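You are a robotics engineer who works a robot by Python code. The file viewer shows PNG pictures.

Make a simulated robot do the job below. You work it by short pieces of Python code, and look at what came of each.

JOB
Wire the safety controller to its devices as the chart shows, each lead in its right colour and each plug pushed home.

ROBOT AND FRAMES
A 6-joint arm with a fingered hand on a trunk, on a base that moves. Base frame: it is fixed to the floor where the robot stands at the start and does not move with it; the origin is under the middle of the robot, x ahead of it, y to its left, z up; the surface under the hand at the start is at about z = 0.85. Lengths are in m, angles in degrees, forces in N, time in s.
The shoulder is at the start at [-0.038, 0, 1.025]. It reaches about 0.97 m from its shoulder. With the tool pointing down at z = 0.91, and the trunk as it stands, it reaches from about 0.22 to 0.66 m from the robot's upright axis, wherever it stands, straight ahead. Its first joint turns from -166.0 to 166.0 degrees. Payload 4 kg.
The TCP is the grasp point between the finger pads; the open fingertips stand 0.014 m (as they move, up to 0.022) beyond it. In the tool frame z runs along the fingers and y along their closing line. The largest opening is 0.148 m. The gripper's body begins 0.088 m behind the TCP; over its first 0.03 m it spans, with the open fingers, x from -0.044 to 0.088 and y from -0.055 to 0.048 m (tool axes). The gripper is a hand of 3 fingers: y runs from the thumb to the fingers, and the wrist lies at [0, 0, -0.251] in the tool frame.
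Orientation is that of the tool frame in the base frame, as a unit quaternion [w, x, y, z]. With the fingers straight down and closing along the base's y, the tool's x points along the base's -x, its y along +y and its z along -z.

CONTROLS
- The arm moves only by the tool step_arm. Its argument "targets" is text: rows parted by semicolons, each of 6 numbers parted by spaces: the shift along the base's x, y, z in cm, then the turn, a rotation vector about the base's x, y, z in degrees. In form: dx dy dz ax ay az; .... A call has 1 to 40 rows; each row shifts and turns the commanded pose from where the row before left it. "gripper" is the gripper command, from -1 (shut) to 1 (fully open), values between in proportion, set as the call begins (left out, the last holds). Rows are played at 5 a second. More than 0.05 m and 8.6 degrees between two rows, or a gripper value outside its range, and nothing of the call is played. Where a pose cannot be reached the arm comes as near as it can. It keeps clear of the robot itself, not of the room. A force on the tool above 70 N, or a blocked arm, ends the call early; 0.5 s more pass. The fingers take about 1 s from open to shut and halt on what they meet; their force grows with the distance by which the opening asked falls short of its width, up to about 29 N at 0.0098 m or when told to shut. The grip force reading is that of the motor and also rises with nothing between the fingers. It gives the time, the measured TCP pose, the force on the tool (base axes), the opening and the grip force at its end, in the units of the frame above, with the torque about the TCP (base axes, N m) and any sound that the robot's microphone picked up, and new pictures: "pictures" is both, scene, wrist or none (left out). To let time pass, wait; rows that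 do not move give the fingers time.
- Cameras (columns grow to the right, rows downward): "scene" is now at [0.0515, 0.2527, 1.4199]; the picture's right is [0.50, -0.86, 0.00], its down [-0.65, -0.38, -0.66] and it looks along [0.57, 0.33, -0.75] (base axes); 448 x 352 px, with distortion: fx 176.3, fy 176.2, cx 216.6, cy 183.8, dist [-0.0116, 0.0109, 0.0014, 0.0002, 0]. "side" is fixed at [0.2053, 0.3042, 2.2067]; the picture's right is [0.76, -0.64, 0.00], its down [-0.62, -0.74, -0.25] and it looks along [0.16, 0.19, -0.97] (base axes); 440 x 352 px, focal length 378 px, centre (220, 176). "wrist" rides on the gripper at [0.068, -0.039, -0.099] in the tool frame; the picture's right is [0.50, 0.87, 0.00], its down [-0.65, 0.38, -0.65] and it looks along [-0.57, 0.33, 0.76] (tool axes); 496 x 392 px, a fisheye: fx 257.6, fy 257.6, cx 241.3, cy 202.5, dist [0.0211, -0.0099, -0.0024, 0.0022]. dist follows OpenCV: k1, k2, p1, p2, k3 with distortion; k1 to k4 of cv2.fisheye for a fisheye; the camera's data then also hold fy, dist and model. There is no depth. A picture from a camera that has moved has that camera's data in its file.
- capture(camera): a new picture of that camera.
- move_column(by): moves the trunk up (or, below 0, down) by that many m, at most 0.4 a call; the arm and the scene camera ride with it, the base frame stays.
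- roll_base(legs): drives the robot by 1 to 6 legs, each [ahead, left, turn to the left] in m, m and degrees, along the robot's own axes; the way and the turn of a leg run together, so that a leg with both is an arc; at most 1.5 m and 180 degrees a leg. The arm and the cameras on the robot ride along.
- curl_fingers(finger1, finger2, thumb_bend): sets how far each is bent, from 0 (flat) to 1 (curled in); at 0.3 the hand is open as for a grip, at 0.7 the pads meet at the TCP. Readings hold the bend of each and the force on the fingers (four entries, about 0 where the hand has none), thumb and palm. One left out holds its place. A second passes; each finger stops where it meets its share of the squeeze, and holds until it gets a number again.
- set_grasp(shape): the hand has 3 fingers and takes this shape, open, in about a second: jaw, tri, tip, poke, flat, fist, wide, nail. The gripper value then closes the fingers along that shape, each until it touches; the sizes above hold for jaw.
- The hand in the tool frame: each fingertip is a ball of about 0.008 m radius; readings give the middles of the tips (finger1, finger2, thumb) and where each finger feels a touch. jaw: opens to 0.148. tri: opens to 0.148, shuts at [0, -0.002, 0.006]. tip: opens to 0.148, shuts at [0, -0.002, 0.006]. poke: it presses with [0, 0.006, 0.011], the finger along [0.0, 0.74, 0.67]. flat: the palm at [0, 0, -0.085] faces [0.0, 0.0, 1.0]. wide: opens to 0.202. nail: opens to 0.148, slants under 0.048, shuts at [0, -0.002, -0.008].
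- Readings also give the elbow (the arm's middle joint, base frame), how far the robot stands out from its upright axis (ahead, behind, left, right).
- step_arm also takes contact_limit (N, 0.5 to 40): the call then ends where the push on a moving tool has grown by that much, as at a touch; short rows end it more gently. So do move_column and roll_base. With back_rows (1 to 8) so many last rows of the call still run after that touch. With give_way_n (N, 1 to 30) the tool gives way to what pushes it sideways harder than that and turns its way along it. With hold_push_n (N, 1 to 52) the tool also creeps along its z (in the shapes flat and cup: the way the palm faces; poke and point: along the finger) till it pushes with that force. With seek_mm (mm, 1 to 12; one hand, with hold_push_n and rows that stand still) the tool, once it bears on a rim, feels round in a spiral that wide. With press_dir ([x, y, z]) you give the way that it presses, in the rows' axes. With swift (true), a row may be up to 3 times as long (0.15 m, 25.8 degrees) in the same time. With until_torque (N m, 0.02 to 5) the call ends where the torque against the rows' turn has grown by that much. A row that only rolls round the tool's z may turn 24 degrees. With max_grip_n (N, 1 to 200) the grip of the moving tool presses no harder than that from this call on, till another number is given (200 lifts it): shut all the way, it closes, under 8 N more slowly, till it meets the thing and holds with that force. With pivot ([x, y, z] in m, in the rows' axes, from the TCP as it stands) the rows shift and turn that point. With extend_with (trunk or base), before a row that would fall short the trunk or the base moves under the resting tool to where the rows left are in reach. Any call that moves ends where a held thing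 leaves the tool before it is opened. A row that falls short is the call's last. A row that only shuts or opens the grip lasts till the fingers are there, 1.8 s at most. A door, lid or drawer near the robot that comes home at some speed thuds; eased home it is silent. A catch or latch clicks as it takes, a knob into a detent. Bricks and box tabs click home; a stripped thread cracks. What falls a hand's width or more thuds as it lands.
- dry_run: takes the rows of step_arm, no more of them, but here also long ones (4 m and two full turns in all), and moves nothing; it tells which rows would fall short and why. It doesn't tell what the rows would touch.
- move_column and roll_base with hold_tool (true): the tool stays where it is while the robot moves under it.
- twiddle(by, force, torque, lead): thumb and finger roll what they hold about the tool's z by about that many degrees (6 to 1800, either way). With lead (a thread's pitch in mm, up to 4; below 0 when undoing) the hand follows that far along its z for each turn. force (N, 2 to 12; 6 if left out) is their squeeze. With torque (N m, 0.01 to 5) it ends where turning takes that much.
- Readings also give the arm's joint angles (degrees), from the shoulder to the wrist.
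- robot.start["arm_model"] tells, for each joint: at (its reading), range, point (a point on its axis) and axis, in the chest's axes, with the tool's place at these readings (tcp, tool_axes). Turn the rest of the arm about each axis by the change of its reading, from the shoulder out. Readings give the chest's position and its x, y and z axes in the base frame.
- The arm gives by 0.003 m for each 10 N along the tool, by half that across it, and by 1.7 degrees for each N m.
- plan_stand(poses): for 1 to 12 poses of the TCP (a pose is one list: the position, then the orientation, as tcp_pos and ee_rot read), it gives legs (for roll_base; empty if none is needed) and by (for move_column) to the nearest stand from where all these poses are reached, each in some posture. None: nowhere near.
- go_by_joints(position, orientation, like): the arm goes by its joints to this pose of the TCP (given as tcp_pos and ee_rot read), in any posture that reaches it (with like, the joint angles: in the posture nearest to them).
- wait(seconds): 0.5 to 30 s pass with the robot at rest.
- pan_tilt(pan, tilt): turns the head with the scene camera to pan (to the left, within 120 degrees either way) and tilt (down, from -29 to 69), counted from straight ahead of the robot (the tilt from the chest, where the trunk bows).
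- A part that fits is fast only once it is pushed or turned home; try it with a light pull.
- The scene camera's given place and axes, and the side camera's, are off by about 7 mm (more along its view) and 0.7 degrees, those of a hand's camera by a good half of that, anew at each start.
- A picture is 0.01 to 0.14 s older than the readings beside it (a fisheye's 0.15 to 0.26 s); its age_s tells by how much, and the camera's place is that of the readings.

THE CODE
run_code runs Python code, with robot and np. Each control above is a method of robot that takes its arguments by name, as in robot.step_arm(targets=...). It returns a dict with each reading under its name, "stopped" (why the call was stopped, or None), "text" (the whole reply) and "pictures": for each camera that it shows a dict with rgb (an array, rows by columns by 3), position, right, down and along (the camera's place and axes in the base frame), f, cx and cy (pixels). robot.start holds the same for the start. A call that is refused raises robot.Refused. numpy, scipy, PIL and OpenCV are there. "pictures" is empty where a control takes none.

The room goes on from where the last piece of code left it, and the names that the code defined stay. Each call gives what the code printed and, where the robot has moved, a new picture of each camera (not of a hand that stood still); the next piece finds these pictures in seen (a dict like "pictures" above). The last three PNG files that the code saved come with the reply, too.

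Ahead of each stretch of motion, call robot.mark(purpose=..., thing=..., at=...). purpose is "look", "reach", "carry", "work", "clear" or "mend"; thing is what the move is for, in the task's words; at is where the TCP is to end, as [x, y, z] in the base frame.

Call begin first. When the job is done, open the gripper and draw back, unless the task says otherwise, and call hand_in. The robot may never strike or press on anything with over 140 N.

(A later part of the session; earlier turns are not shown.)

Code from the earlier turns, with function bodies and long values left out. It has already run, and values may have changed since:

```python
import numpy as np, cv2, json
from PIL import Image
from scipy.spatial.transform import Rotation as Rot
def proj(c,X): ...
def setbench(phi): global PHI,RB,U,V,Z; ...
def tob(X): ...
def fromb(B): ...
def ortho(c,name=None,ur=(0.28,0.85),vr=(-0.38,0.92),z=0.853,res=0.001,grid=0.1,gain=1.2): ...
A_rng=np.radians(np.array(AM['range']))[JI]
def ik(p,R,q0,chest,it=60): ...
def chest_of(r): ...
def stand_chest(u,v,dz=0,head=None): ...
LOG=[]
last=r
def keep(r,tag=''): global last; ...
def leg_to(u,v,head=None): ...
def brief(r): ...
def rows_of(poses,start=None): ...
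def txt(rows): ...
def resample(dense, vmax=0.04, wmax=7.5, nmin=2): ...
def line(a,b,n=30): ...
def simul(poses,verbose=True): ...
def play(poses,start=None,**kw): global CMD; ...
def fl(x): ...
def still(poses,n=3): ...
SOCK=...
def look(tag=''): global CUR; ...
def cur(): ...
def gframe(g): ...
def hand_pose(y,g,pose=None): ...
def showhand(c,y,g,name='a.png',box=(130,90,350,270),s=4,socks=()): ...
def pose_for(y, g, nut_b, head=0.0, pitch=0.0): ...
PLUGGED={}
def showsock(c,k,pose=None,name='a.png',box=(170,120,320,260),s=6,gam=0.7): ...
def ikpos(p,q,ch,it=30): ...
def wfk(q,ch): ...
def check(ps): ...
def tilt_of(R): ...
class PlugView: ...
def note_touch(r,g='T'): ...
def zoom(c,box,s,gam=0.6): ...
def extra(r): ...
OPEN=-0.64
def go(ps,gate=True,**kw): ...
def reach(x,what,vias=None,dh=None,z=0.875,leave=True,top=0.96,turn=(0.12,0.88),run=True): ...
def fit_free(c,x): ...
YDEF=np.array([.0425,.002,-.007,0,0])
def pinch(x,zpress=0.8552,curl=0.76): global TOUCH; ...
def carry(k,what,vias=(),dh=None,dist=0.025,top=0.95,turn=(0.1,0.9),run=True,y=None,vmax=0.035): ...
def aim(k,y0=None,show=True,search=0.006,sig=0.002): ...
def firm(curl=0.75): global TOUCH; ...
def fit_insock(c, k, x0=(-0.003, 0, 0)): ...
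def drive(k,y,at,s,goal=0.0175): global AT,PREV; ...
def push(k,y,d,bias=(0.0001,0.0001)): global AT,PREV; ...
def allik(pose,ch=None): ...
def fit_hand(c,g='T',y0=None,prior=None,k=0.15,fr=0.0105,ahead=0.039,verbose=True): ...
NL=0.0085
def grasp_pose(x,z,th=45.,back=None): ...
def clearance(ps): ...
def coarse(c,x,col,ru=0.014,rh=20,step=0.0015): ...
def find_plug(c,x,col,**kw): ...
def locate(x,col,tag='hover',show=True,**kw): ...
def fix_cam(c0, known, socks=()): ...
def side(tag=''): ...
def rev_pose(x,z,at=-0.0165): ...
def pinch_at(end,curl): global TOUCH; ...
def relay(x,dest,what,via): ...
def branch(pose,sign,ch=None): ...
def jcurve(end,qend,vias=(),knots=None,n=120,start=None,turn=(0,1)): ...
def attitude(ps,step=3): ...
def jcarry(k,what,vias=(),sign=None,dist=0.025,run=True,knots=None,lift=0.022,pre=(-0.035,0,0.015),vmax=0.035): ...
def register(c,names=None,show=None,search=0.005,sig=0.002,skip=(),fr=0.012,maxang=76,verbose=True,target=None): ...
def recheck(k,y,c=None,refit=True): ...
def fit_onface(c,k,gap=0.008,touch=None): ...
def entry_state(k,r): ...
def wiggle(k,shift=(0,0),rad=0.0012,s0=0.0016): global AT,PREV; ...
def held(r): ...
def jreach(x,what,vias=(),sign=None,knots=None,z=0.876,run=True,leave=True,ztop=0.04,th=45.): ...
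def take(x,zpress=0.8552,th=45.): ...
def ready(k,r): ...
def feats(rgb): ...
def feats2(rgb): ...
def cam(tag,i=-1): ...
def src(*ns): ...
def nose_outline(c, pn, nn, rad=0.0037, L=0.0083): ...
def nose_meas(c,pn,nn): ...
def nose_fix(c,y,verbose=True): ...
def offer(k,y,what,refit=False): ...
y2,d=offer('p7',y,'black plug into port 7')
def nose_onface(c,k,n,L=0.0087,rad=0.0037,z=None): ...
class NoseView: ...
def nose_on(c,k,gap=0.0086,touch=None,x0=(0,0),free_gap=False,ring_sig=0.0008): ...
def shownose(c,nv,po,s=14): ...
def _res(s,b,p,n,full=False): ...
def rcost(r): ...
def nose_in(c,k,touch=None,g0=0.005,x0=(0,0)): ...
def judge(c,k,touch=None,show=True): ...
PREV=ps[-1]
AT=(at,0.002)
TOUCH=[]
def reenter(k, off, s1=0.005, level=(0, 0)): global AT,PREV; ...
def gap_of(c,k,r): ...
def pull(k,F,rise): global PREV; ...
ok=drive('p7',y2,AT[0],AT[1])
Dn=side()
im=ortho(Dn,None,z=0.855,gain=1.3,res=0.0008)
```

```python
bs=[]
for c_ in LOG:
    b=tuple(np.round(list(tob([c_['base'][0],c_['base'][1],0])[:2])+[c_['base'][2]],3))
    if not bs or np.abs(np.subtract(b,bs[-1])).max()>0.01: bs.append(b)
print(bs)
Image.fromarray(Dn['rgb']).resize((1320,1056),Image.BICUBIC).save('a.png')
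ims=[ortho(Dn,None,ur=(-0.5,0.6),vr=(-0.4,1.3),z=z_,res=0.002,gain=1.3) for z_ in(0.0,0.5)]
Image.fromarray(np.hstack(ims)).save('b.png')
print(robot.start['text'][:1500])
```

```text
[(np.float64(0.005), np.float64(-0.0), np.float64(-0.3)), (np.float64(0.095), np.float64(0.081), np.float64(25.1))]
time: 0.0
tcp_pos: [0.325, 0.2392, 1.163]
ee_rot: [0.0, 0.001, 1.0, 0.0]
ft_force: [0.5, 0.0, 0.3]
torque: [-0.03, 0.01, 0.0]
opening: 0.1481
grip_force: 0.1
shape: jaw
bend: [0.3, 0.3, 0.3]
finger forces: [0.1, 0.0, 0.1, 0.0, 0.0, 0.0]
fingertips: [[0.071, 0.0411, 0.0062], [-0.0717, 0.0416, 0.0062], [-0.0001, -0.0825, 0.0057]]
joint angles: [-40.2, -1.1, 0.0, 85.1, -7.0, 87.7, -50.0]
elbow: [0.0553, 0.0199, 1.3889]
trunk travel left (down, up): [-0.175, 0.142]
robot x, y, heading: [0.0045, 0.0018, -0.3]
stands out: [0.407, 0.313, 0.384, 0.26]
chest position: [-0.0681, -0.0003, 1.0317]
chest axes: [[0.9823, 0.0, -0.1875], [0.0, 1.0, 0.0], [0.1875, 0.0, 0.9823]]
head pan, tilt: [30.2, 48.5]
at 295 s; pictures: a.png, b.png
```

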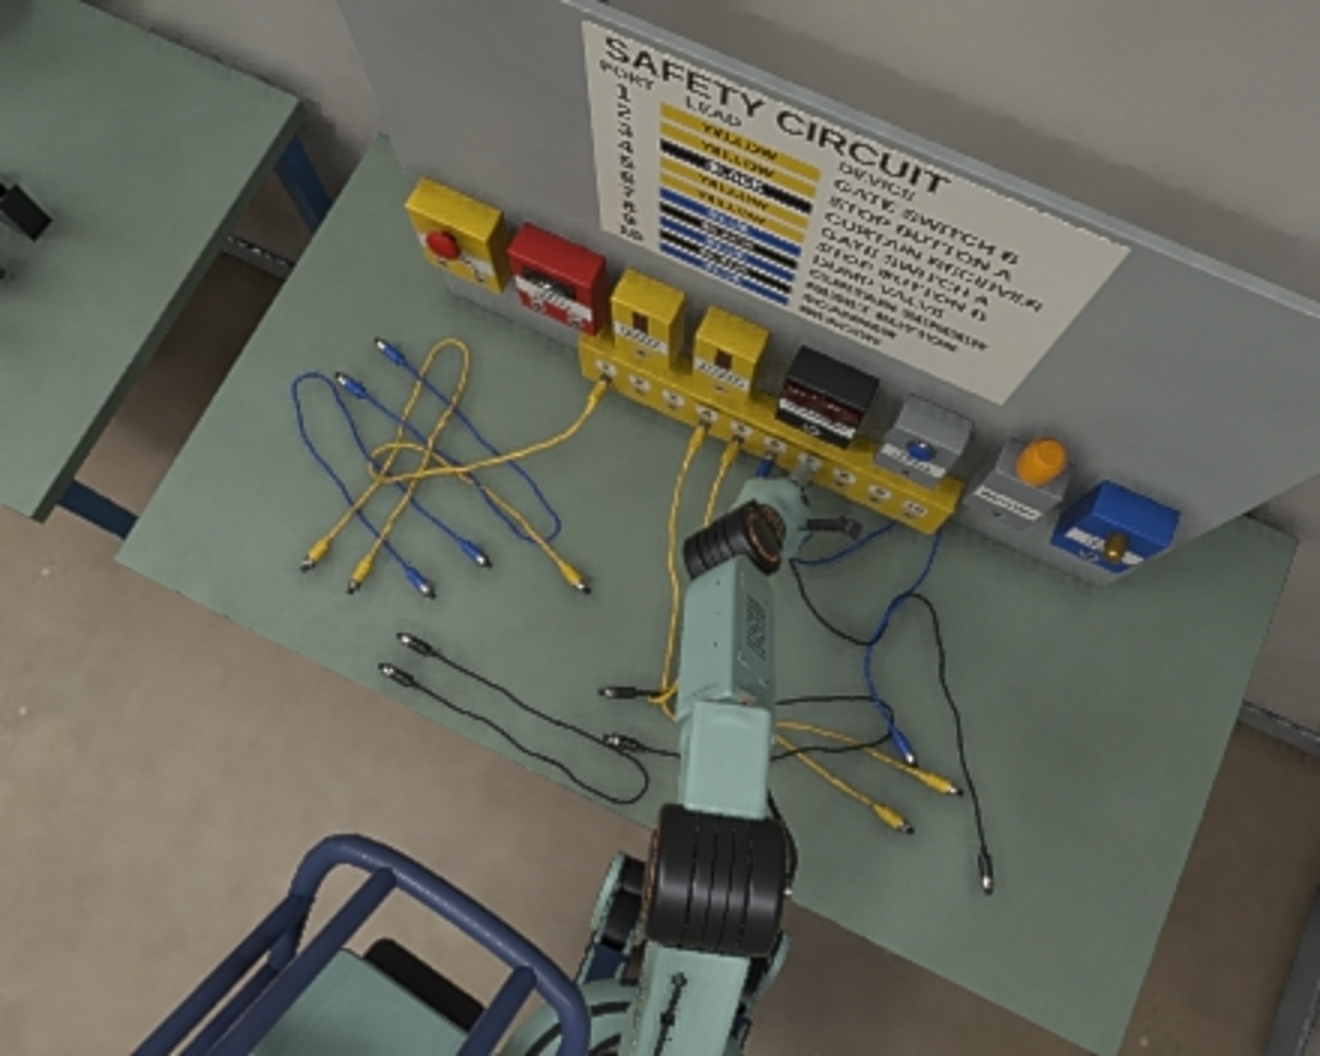

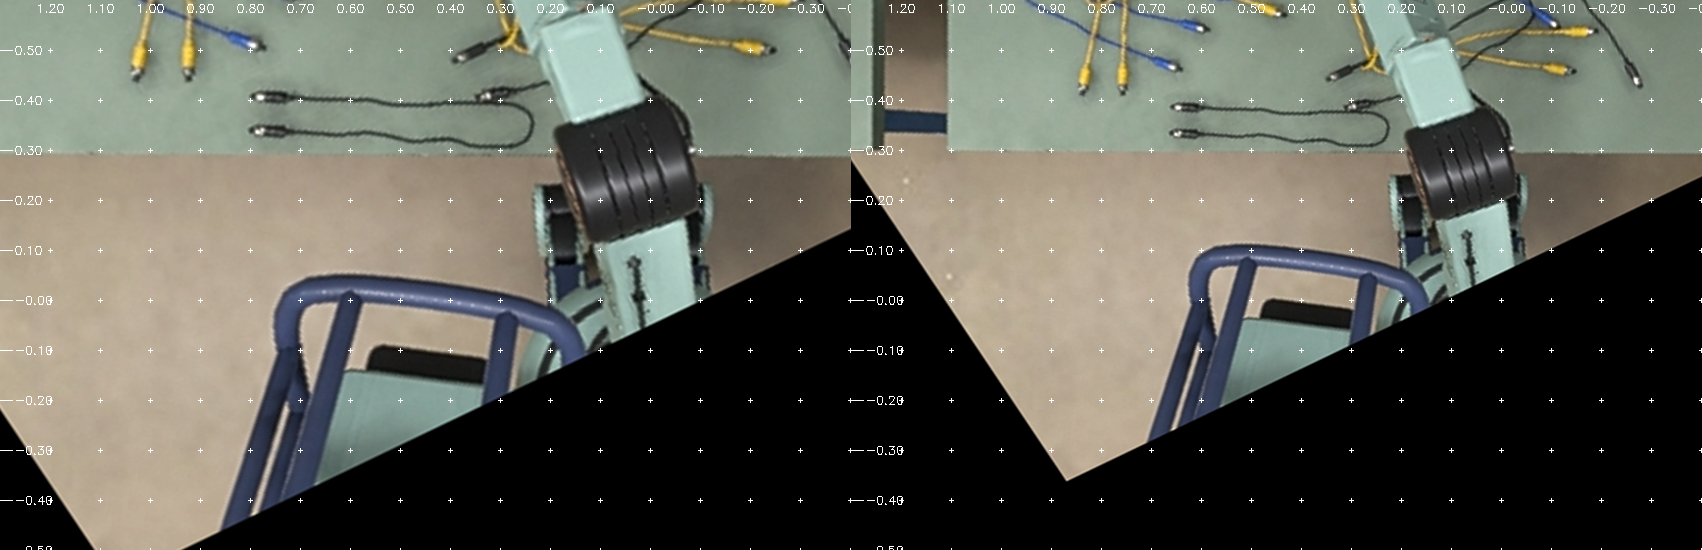

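```python
X={}
for n,x,col in(('kA1',(0.371,0.535,89),'k'),('kA2',(0.33,0.54,90),'k'),('kB1',(0.425,0.295,115),'k'),('yA1',(0.42,0.70,175),'y'),('yA2',(0.42,0.64,180),'y'),('bA1',(0.685,0.745,78),'b'),('bA2',(0.623,0.77,84),'b'),('bB1',(0.499,0.527,-103),'b'),('bB2',(0.438,0.568,-110),'b'),('yB1',(0.526,0.405,-108),'y')):
    X[n],e=find_plug(Dn,x,col); print(n,X[n].round(3),round(e,3))
def both(pose,ch):
    q,e=allik(pose,ch); w=lambda a:(a+180)%360-180; q2=np.r_[q[:3],w(q[3]+180),-q[4],w(q[5]+180)]
    return '%s | %s %s'%(q.astype(int).tolist(),q2[3:].astype(int).tolist(),'' if e<0.002 else 'ERR %.3f'%e)
print(np.degrees(A_rng).round())
for st in((0.10,0.50),(0.10,0.58)):
    ch=stand_chest(*st); print(st)
    for n in X: print('  ',n,both(grasp_pose(X[n],0.857),ch))
    for k in('p2','p3','p8','p9','p10','stopA','gateB','recv','scan','reset','beacon'): print('  ',k,both(pose_for(YDEF,'T',SOCK[k]),ch))
```

```text
kA1 [ 0.371  0.533 88.928] 0.02
kA2 [ 0.33   0.534 88.555] 0.02
kB1 [  0.427   0.291 114.392] 0.017
yA1 [  0.419   0.697 169.5  ] 0.021
yA2 [  0.42    0.637 176.031] 0.022
bA1 [ 0.683  0.742 75.4  ] 0.017
bA2 [ 0.622  0.763 80.097] 0.022
bB1 [   0.501    0.53  -103.328] 0.019
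bB2 [   0.441    0.574 -110.462] 0.017
yB1 [   0.527    0.407 -110.523] 0.028
[[-164.  164.]
 [ -84.  118.]
 [   2.  147.]
 [-164.  164.]
 [-115.  115.]
 [-172.  172.]]
(0.1, 0.5)
   kA1 [28, 14, 135, 52, 61, 19] | [-128, -61, -161] 
   kA2 [32, 11, 142, 52, 60, 14] | [-128, -60, -166] 
   kB1 [42, 40, 83, 22, 92, 14] | [-158, -92, -166] 
   yA1 [-17, 36, 88, 16, 87, 21] | [-164, -87, -159] 
   yA2 [-13, 35, 89, 10, 89, 13] | [-170, -89, -167] 
   bA1 [-5, 36, 87, 61, 48, 66] | [-119, -48, -114] 
   bA2 [-8, 31, 97, 64, 47, 59] | [-116, -47, -121] 
   bB1 [-25, 32, 98, -39, 78, -29] | [141, -78, 151] 
   bB2 [-30, 30, 101, -32, 80, -20] | [148, -80, 160] 
   yB1 [-10, 32, 95, -41, 74, -36] | [139, -74, 144] 
   p2 [9, 19, 108, 112, 8, 63] | [-68, -8, -117] 
   p3 [15, 20, 107, 99, 12, 73] | [-81, -12, -107] 
   p8 [37, 34, 85, 70, 32, 90] | [-110, -32, -90] 
   p9 [40, 38, 77, 66, 36, 94] | [-114, -36, -86] 
   p10 [43, 43, 69, 62, 40, 97] | [-118, -40, -83] 
   stopA [-22, 13, 95, -47, 25, -123] | [133, -25, 57] 
   gateB [0, 8, 102, -2, 14, -178] | [178, -14, 2] 
   recv [22, 13, 96, 47, 25, 123] | [-133, -25, -57] 
   scan [33, 21, 85, 52, 35, 114] | [-128, -35, -66] 
   reset [43, 32, 67, 50, 47, 113] | [-130, -47, -67] 
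   beacon [49, 51, 33, 46, 61, 121] | [-134, -61, -59] 
(0.1, 0.58)
   kA1 [39, 19, 127, 44, 67, 18] | [-136, -67, -162] 
   kA2 [43, 17, 133, 43, 66, 13] | [-137, -66, -167] 
   kB1 [47, 49, 66, 19, 102, 12] | [-161, -102, -168] 
   yA1 [-9, 33, 92, 12, 87, 14] | [-168, -87, -166] 
   yA2 [-5, 33, 92, 5, 88, 7] | [-175, -88, -173] 
   bA1 [3, 36, 87, 60, 54, 61] | [-120, -54, -119] 
   bA2 [1, 30, 99, 62, 53, 54] | [-118, -53, -126] 
   bB1 [-16, 28, 104, -43, 71, -33] | [137, -71, 147] 
   bB2 [-22, 26, 109, -37, 74, -24] | [143, -74, 156] 
   yB1 [-1, 31, 97, -45, 69, -41] | [135, -69, 139] 
   p2 [19, 22, 104, 92, 15, 77] | [-88, -15, -103] 
   p3 [24, 24, 101, 85, 19, 81] | [-95, -19, -99] 
   p8 [43, 42, 70, 62, 39, 97] | [-118, -39, -83] 
   p9 [46, 47, 60, 58, 44, 101] | [-122, -44, -79] 
   p10 [48, 55, 46, 54, 50, 107] | [-126, -50, -73] 
   stopA [-12, 10, 100, -34, 18, -140] | [146, -18, 40] 
   gateB [10, 9, 101, 30, 17, 145] | [-150, -17, -35] 
   recv [30, 18, 88, 51, 32, 115] | [-129, -32, -65] 
   scan [40, 29, 72, 51, 43, 113] | [-129, -43, -67] 
   reset [48, 45, 44, 47, 57, 118] | [-133, -57, -62] 
   beacon [53, 52, 34, 48, 58, 117] | [-132, -58, -63] ERR 0.040
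at 295 s; pictures: none, as the robot has not moved
```

```python
sides=[side() for i in range(6)]
im=np.mean([ortho(s_,None,ur=(0.38,0.78),vr=(0.36,0.88),z=0.855,res=0.0004,gain=1.35,grid=0).astype(float) for s_ in sides],0).astype(np.uint8); Image.fromarray(im).save('a.png')
print([(i,c_['name'],c_['tag']) for i,c_ in enumerate(LOG) if c_['name']=='wrist' and tob(c_['tcp'])[1]>0.42])
```

```text
[(49, 'wrist', 'hover'), (50, 'wrist', 'aim p1'), (51, 'wrist', 'aim p1'), (52, 'wrist', 'offer p1'), (53, 'wrist', 'entry'), (54, 'wrist', 'pull p1')]
at 295 s; pictures: a.png
```

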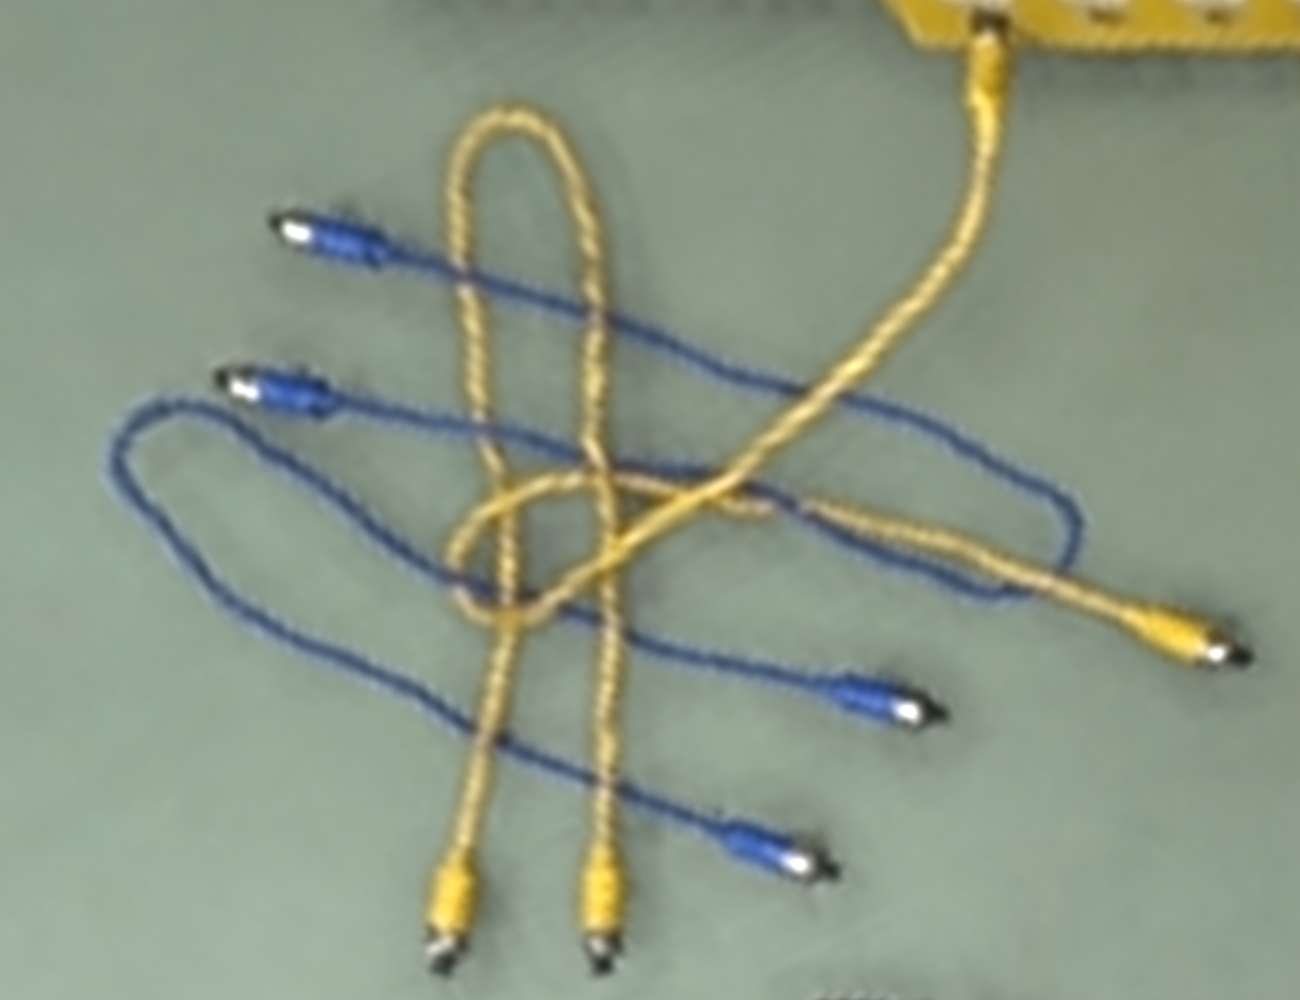

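```python
ims=[np.array(Image.fromarray(np.clip(255*(LOG[i]['rgb']/255.)**0.75,0,255).astype(np.uint8)).resize((992,784),Image.BICUBIC)) for i in(49,54)]
Image.fromarray(np.hstack(ims)).save('a.png')
ims=[np.array(Image.fromarray(np.clip(255*(c_['rgb']/255.)**0.75,0,255).astype(np.uint8)).resize((992,784),Image.BICUBIC)) for c_ in [c_ for c_ in LOG if c_['tag']=='hover'][-2:]]
Image.fromarray(np.hstack(ims)).save('b.png')
```

```text
at 295 s; pictures: a.png, b.png
```

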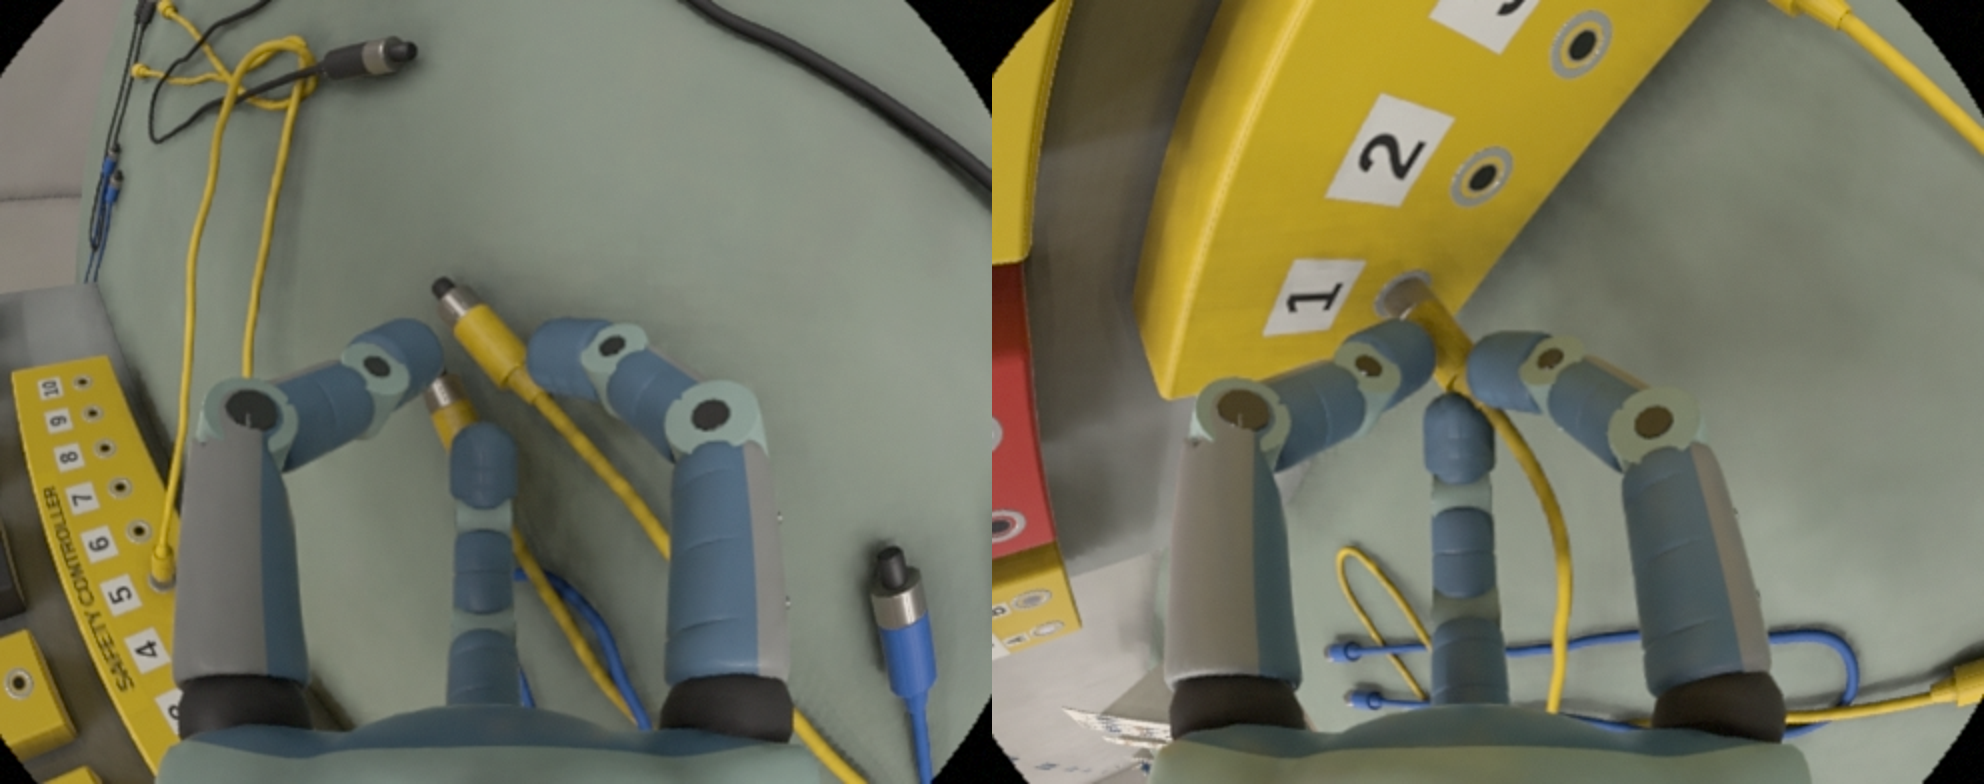

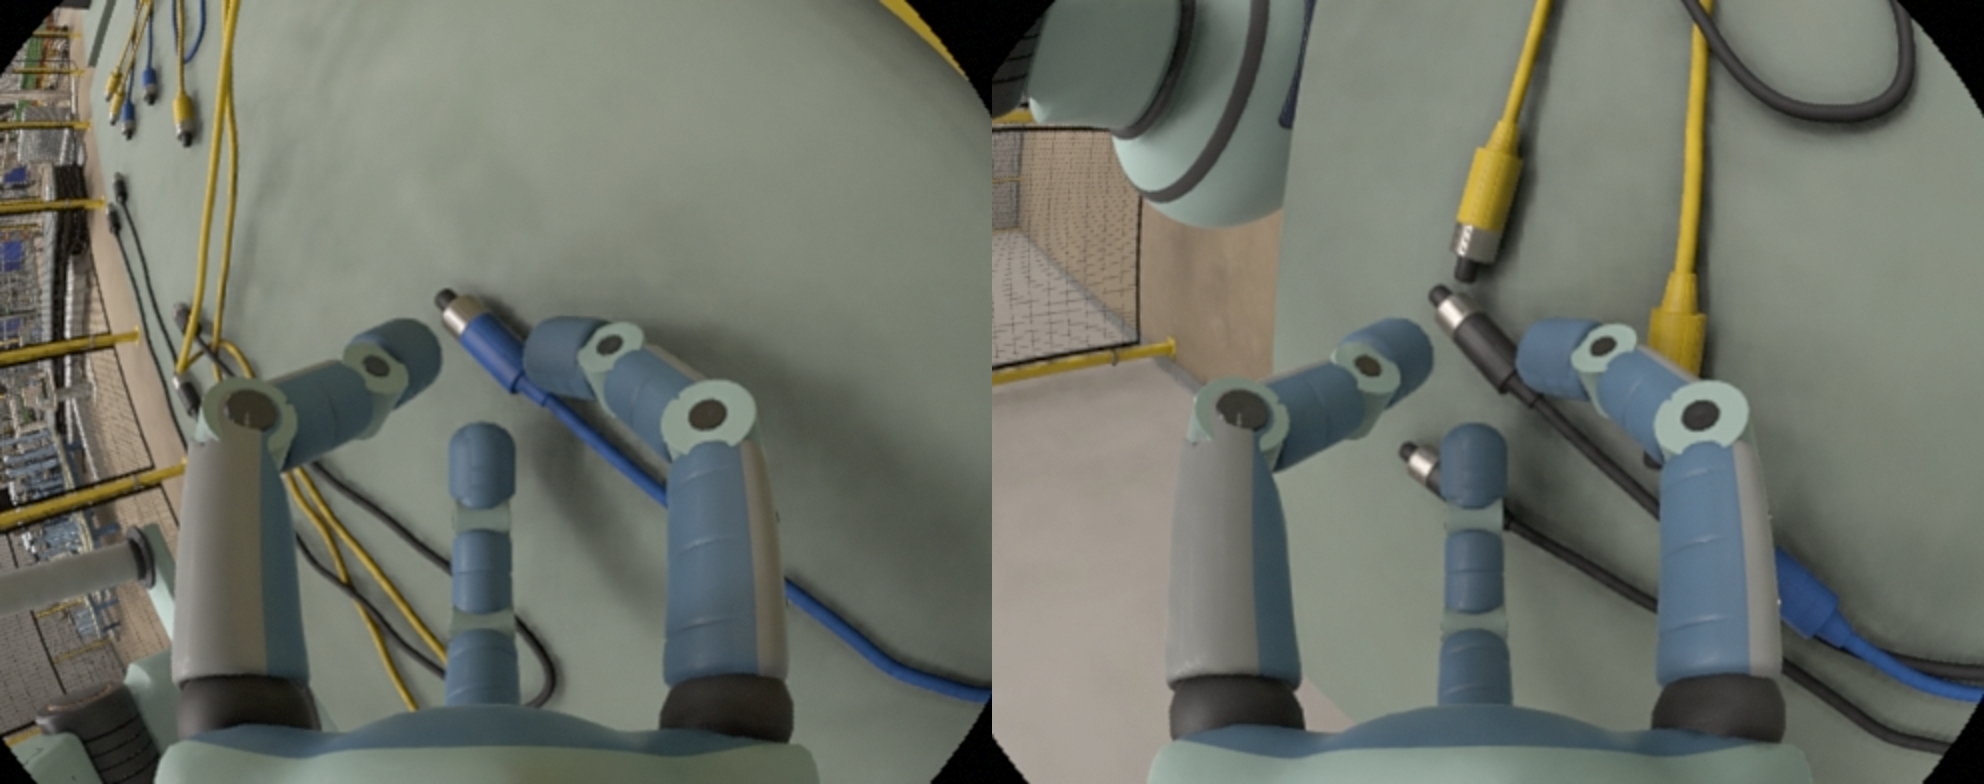

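```python
def standnow():
    x,y_,h=last['robot x, y, heading']; return tob([x,y_,0])[:2],h
def q6(pose,ch=None):
    q,e=allik(pose,ch); q,e=ik(*pose,np.radians(q),ch or chest_of(last)); return q
def jmove(end,vias=(),qend=None,knots=None,leave=True,ztop=0.04,vmax=0.035):
    p,R=cur(); b=tob(p); qend=q6(end) if qend is None else qend
    s1=(p-U*0.016+Z*0.024,R) if leave else (p,R)
    dn=(line((p,R),s1,8) if leave else [(p,R)])+jcurve(end,qend,([b+[-0.05,0,ztop]] if leave else [])+list(vias),knots=knots,start=s1)[1:]
    ps=([(p,R)] if leave else [])+still(resample(dn,vmax=vmax,wmax=7.5),1); clearance(ps); attitude(ps,3); simul(ps); return ps
L=(0.10,0.55); s0,h0=standnow(); print(s0,h0,leg_to(*L))
e=grasp_pose(X['kA1'],0.95); e=(e[0]+fromb([s0[0]-L[0],s0[1]-L[1],0]),e[1])
ps=jmove(e,[(0.5,0.14,0.985)]); print([tob(p).round(3).tolist() for p,R in ps[::3]])
print(robot.dry_run(targets=txt(rows_of(ps)))['text'][:300])
```

```text
[0.0954 0.0814] 25.1 [0.0066, 0.4686, -0.5]
  clearance palm, wrist, camera, thumb [0.046 0.126 0.048 0.014] lowest tcp 0.922
  head/pitch/roll [(-9, -10, -1), (0, -7, -3), (20, -2, -8), (40, -1, -14), (61, -3, -15), (81, -3, -5), (88, 0, 0)]
rows 19 endJ [ 37.   4. 127.  42.  77.  29.] margin [127.  74.   8.  28.  38. 111.] min|J6| 3 err 0.0000 wrist umax 0.570
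[[0.71, 0.208, 0.922], [0.668, 0.208, 0.959], [0.611, 0.198, 0.973], [0.539, 0.162, 0.983], [0.457, 0.115, 0.983], [0.39, 0.066, 0.969], [0.366, 0.047, 0.961]]
every row is in reach
fingertips at the last pose, as now bent (base frame): [[0.318, 0.2, 0.961], [0.304, 0.193, 0.957], [0.305, 0.213, 0.972]]
at 295 s; pictures: scene, wrist, side
```

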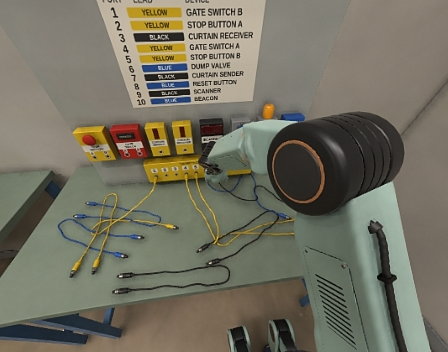

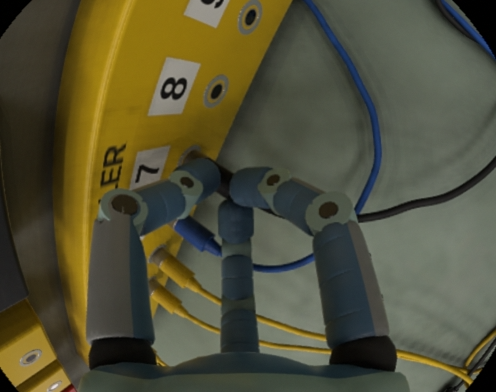

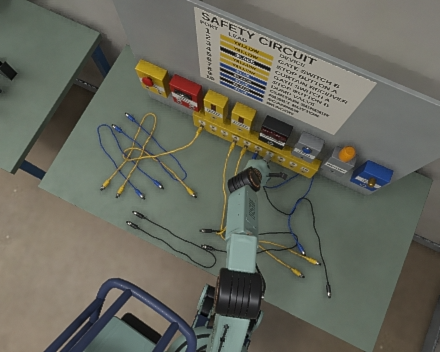

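```python
robot.mark(purpose="clear",thing="black plug in port 7",at=fl(ps[-1][0]))
r=go(ps,gripper=OPEN)
robot.mark(purpose="reach",thing="black lead for port 3",at=fl(grasp_pose(X['kA1'],0.95)[0]))
r=keep(robot.roll_base(legs=[leg_to(*L)])); brief(r); print(standnow(),extra(r))
c=look('at L'); Dn=side()
print('side says',find_plug(Dn,X['kA1'],'k'),'wrist says',find_plug(c,X['kA1'],'k',ru=0.02))
o=register(c,search=0.012,sig=0.01)
Image.fromarray(c['rgb']).resize((992,784)).save('a.png')
```

```text
rows 19 endJ [ 37.   4. 127.  42.  77.  29.] margin [127.  74.   8.  28.  38. 111.] min|J6| 3 err 0.0000 wrist umax 0.570
t 299.7 stop None tcpB [0.364  0.0468 0.9606] F [-0.1 -0.3 -0.1] J [37.3, 4.3, 127.4, 41.9, 76.6, 29.0]
  off [-2.3 -0.3 -0.4] mm [-0.17  0.16  0.01] deg
t 304.3 stop None tcpB [0.3688 0.5085 0.9615] F [-0.4  0.3 -0.7] J [37.3, 4.3, 127.4, 41.9, 76.5, 29.1]
(array([0.0949, 0.5415]), 25.2) {}
side says (array([ 0.3691,  0.5207, 68.9344]), 0.021777368617639587) wrist says (array([ 0.3667,  0.5347, 80.3117]), 0.02761498077289144)
  panel shift [-1.9  1.6  0.7] {}
at 305 s; pictures: scene, wrist, side, a.png
```

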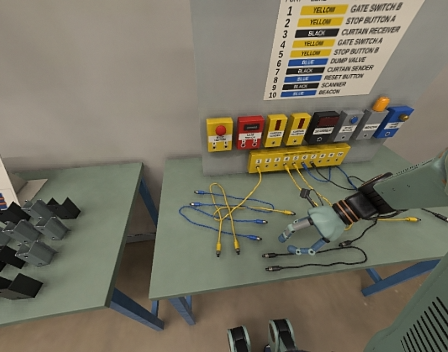

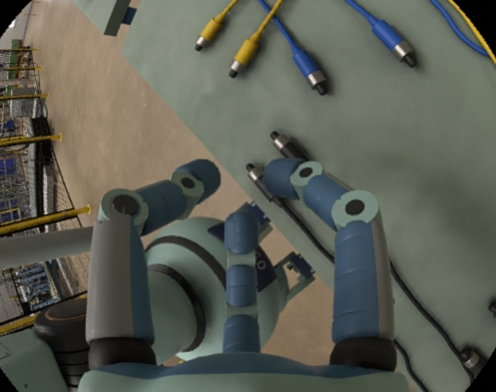

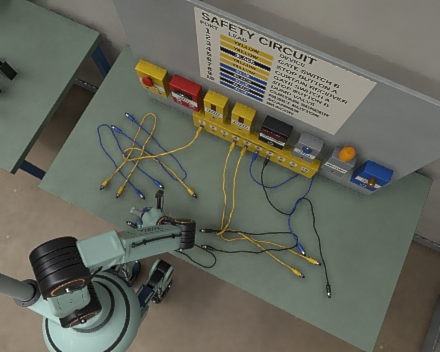

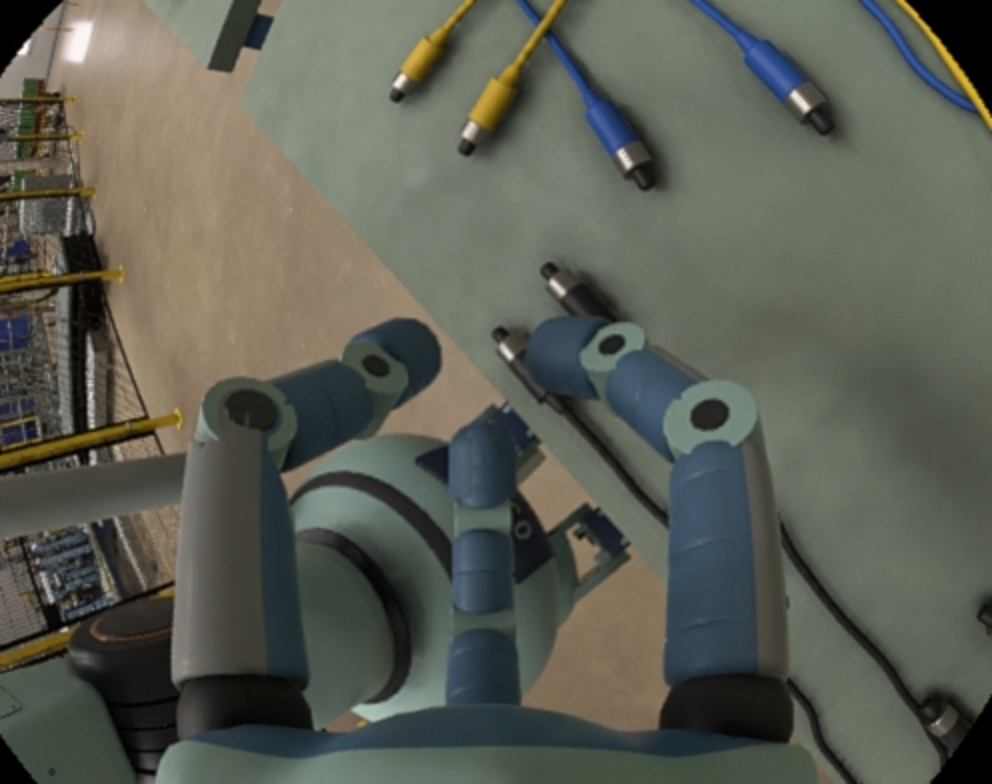

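```python
for n,col in(('yA1','y'),('yA2','y'),('bB1','b'),('bB2','b'),('kA1','k'),('kA2','k')):
    x,e=find_plug(c,X[n],col,ru=0.012,rh=8); print(n,x.round(4),(x-X[n]).round(4),round(e,3))
```

```text
yA1 [  0.419    0.7015 168.0211] [ 0.0001  0.0044 -1.4786] 0.028
yA2 [  0.4178   0.6387 178.4116] [-0.0025  0.0012  2.3807] 0.024
bB1 [   0.5002    0.5305 -104.4902] [-0.0004  0.0006 -1.162 ] 0.02
bB2 [   0.4393    0.5737 -111.1986] [-0.0014  0.0002 -0.7366] 0.021
kA1 [ 0.3666  0.5347 79.9062] [-0.0046  0.0014 -9.0218] 0.027
kA2 [ 0.328   0.5363 86.3908] [-0.0016  0.002  -2.164 ] 0.013
at 305 s; pictures: none, as the robot has not moved
```

```python
SH=np.array([-0.0013,0.001,0])
x0=X['kA1']+SH
def descend(x,what,z=0.876):
    end=grasp_pose(x,z); robot.mark(purpose="reach",thing=what,at=fl(grasp_pose(x,0.857)[0]))
    return go(still(resample(line(cur(),end,20),vmax=0.03,wmax=7),4),gripper=OPEN)
r=descend(x0,'black lead for port 3'); x=locate(x0,'k',ru=0.008,rh=12)
```

```text
rows 8 endJ [ 35.  13. 131.  47.  66.  21.] margin [127.  89.  16. 117.  40. 144.] min|J6| 66 err 0.0000 wrist umax 0.366
t 307.6 stop None tcpB [0.3703 0.5183 0.8888] F [-0.4  0.7  0.3] J [34.4, 13.2, 131.0, 46.6, 66.2, 21.3]
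  off [0.7 1.5 1.8] mm [-0.34  0.09 -0.05] deg
  plug [ 0.3689  0.535  87.9312] e 0.018 tips rel [[-39.9, -19.3, 19.1], [-40.9, 17.5, 19.7]]
at 308 s; pictures: scene, wrist, side, a.png
```

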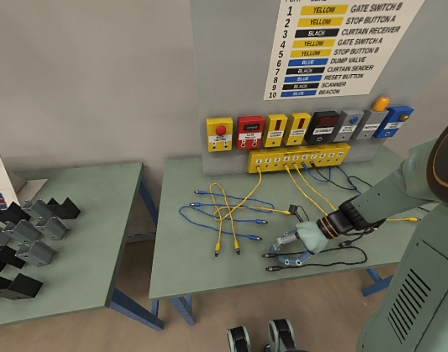

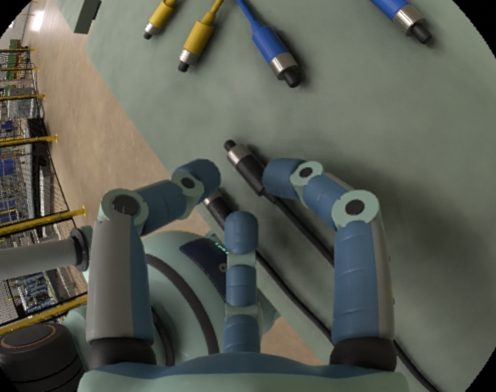

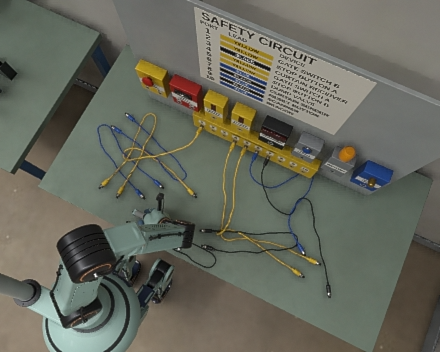

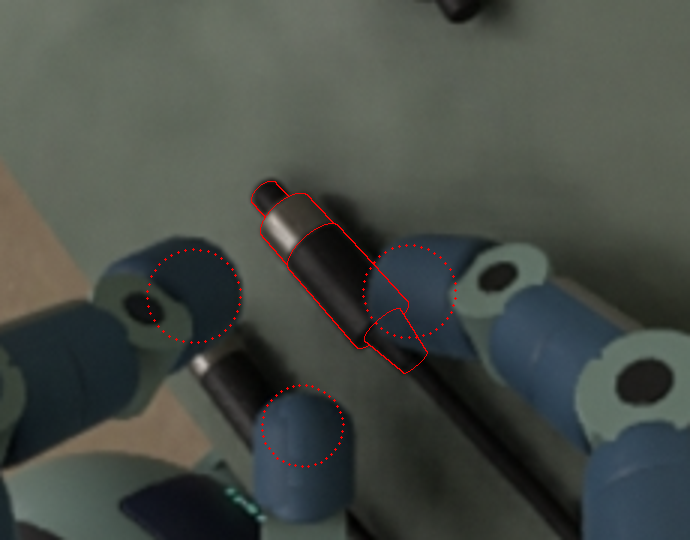

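```python
r=take(x)
for k in SOCK: SOCK[k]=SOCK[k]+[SH[0],SH[1],0]
ps=jcarry('p3','black lead to port 3',vias=[(0.45,0.49,0.935),(0.56,0.41,0.95)],sign=1,run=False)
```

```text
t 309.4 stop None tcpB [0.3709 0.5166 0.8673] F [ 0.9 -1.4  9.2] J [34.9, 16.4, 131.4, 48.5, 64.1, 18.0]
  off [ 2.6 -0.9  1.1] mm [ 0.19 -0.2   0.13] deg
  pressed [4.4, 4.1] stop None
open 0.0112 grip 4.6 bend [0.7, 0.7, 0.63] ff [4.9, 4.8, 0.1, 0.0, 0.0, 0.0] tips [[0.0084, 0.0035, 0.0055], [-0.0092, 0.0029, 0.0035], [0.0002, -0.0206, 0.0056]] touch [[0.004, 0.0036, 0.006], [-0.0034, 0.004, 0.0055], None] tq [0.03, -0.01, 0.03]
open 0.0081 grip 8.4 bend [0.71, 0.71, 0.63] ff [8.6, 8.5, 0.0, 0.0, 0.0, 0.1] tips [[0.009, 0.0, 0.0038], [-0.0088, -0.0006, 0.0035], [0.0002, -0.0206, 0.0056]] touch [[0.0039, 0.0003, 0.005], [-0.0038, -0.0003, 0.0052], None] tq [0.0, -0.02, 0.01]
  clearance palm, wrist, camera, thumb [0.095 0.196 0.09  0.048] lowest tcp 0.880
  head/pitch/roll [(88, 0, 0), (73, -6, -6), (55, -6, -10), (36, -5, -10), (19, -2, -7), (2, 0, -1), (0, 0, 0)]
rows 21 endJ [ 21.  18. 111.  99.  17.  68.] margin [129.  86.  14.  65.  49. 104.] min|J6| 17 err 0.0000 wrist umax 0.498
at 312 s; pictures: scene, wrist, side
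```

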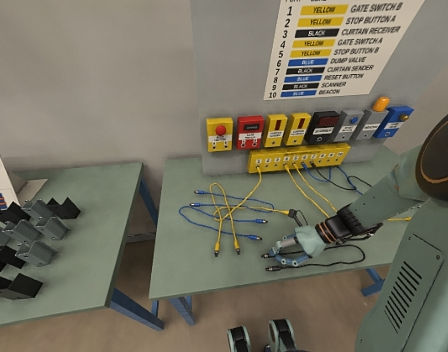

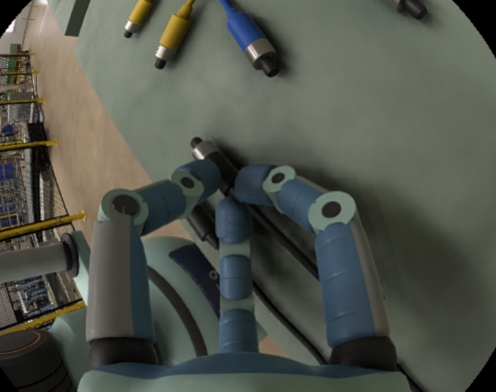

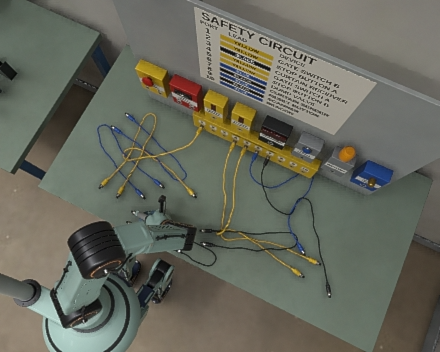

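```python
def aim(k,y0=None,show=True,search=0.006,sig=0.002):
    global AIMC
    c=look('aim '+k); AIMC=c; register(c,search=search,sig=sig); y=fit_hand(c,'T',y0); y=nose_fix(c,y)
    G=gframe('T'); pn,nn=hand_pose(y,'T'); print('  y',(y[:3]*1e3).round(1),y[3:].round(1),'tip-socket',((tob(pn+nn*NL)-SOCK[k])*1e3).round(1),'dir',tob(nn).round(3),'nut-tips',((y[:3]-G.T@c['tips'][:2].mean(0))*1e3).round(1))
    if show: showhand(c,y,'T','a.png',box=(150,95,310,235),s=4,socks=[SOCK[k]])
    return y
def ready(k,r,**kw):
    for n_ in(0.76,0.77,0.78):
        if min(r['finger forces'][:2])>=6.0: break
        r=firm(n_); r=keep(robot.wait(seconds=0.5)); note_touch(r)
    return aim(k,**kw),r
r=jcarry('p3','black lead to port 3',vias=[(0.45,0.49,0.935),(0.56,0.41,0.95)],sign=1)
y,r=ready('p3',r,search=0.008,sig=0.005)
```

```text
clearance palm, wrist, camera, thumb [0.095 0.196 0.09  0.048] lowest tcp 0.880
  head/pitch/roll [(88, 0, 0), (73, -6, -6), (55, -6, -10), (36, -5, -10), (19, -2, -7), (2, 0, -1), (0, 0, 0)]
rows 21 endJ [ 21.  18. 111.  99.  17.  68.] margin [129.  86.  14.  65.  49. 104.] min|J6| 17 err 0.0000 wrist umax 0.498
t 317.1 stop None tcpB [0.6761 0.3839 0.9221] F [ 0.6 -1.1  0. ] J [21.1, 18.3, 110.9, 100.8, 17.3, 66.5]
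  off [ 0.5  0.2 -0.8] mm [-0.21 -0.1   0.17] deg
open 0.0081 grip 7.8 bend [0.71, 0.71, 0.63] ff [8.0, 8.0, 0.0, 0.1, 0.0, 0.0] tips [[0.009, 0.0, 0.0038], [-0.0088, -0.0006, 0.0035], [0.0002, -0.0206, 0.0056]] touch [[0.0039, 0.0007, 0.0052], [-0.0028, -0.0005, 0.005], None] tq [0.0, 0.01, -0.01]
  panel shift [-1.3  2.3 -0.9] {'p2': 0.1, 'p3': 0.1, 'stopB': 1.1, 'gateA': 0.1}
  in hand: nut [41.9  1.5 -4.8] yaw,pitch [ 3.2 -1.9] ahead of touch 38.4 axis off touch [-0.   0.2] tip [50.4  2.  -5.1] e 0.027
  nose off px [ 0.36 -0.71 -0.51] -> mm side, along [-0.46  0.22] n 20 res 0.16
  y [42.3  1.2 -5. ] [ 2.6 -2.3] tip-socket [-27.5   1.1   2.6] dir [ 0.998  0.047 -0.039] nut-tips [39.5  1.3 -2.6]
at 318 s; pictures: scene, wrist, side, a.png
```

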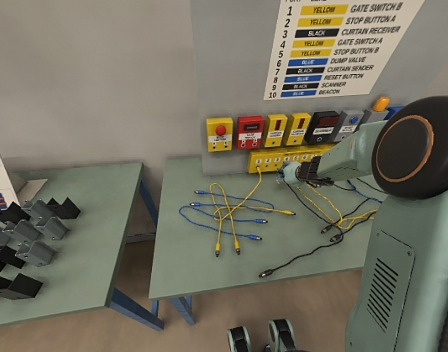

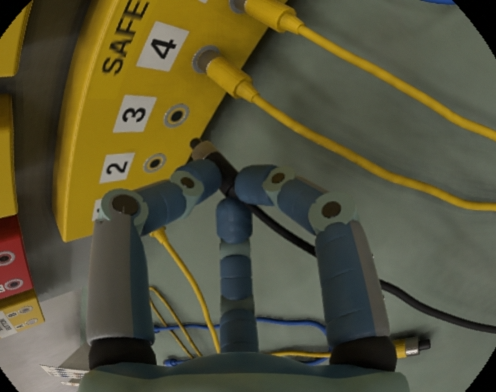

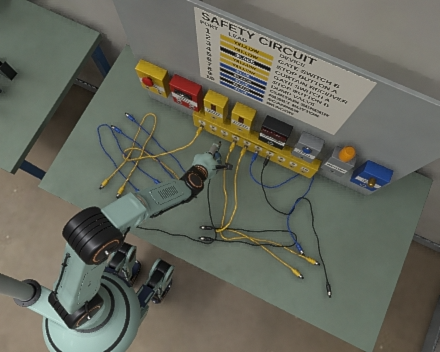

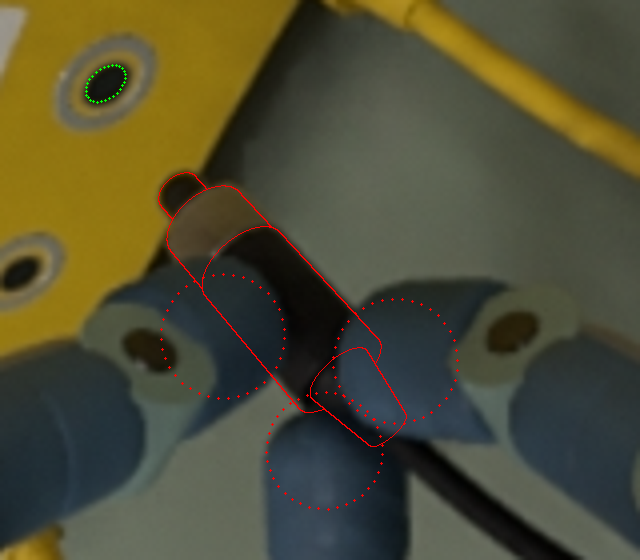

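```python
def tch(r): 
    t=r.get('touch'); return np.mean(t[:2],0) if t and t[0] is not None and t[1] is not None else np.mean(TOUCH,0)
def offer(k,y,what):
    robot.mark(purpose="work",thing=what,at=fl(pose_for(y,'T',SOCK[k])[0]))
    a=pose_for(y,'T',SOCK[k]+[-0.0065-NL,0,0]); b=pose_for(y,'T',SOCK[k]+[-0.002-NL,0,0])
    r=go(still(resample(line(cur(),a,10)+[b],vmax=0.006,wmax=2.5),3)); note_touch(r); print('  F',tob(r['mean force']).round(1))
    c=look('offer '+k); y2,d=recheck(k,y,c,refit=False)
    xa,_,nv,pa=nose_on(c,k,gap=0.0086-d[0],x0=d[1:]); print('  seen directly: ring',(xa[:2]*1e3).round(1),'nose off',(xa[2:]*1e3).round(2),'cost %.3f'%rcost(nv.res(*pa)))
    Image.fromarray(shownose(c,nv,pa,8)).save('b.png')
    return y2,d,xa[2:]
y2,d,d2=offer('p3',y,'black plug into port 3')
```

```text
rows 9 endJ [ 19.  21. 108. 114.  15.  57.] margin [143.  97.  36.  49.  98. 107.] min|J6| 15 err 0.0000 wrist umax 0.516
t 320.3 stop None tcpB [0.701  0.3857 0.9191] F [-0.2  0.7  0. ] J [19.1, 20.9, 108.2, 113.0, 15.3, 58.0]
  off [ 0.4 -0.3  2.5] mm [-0.01  0.03 -0.1 ] deg
  F [-0.1 -0.4 -0. ]
  panel shift [-0.8  1.7  0. ] {'gateA': 0.1, 'gateB': 0.3, 'p3': 0.1}
  tip-socket [-2.2  0.2  0.7] [ 1.    -0.     0.001]
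  seen directly: ring [ 0.1 -0.2] nose off [-0.57  0.47] cost 0.302
at 321 s; pictures: scene, wrist, side, a.png, b.png
```

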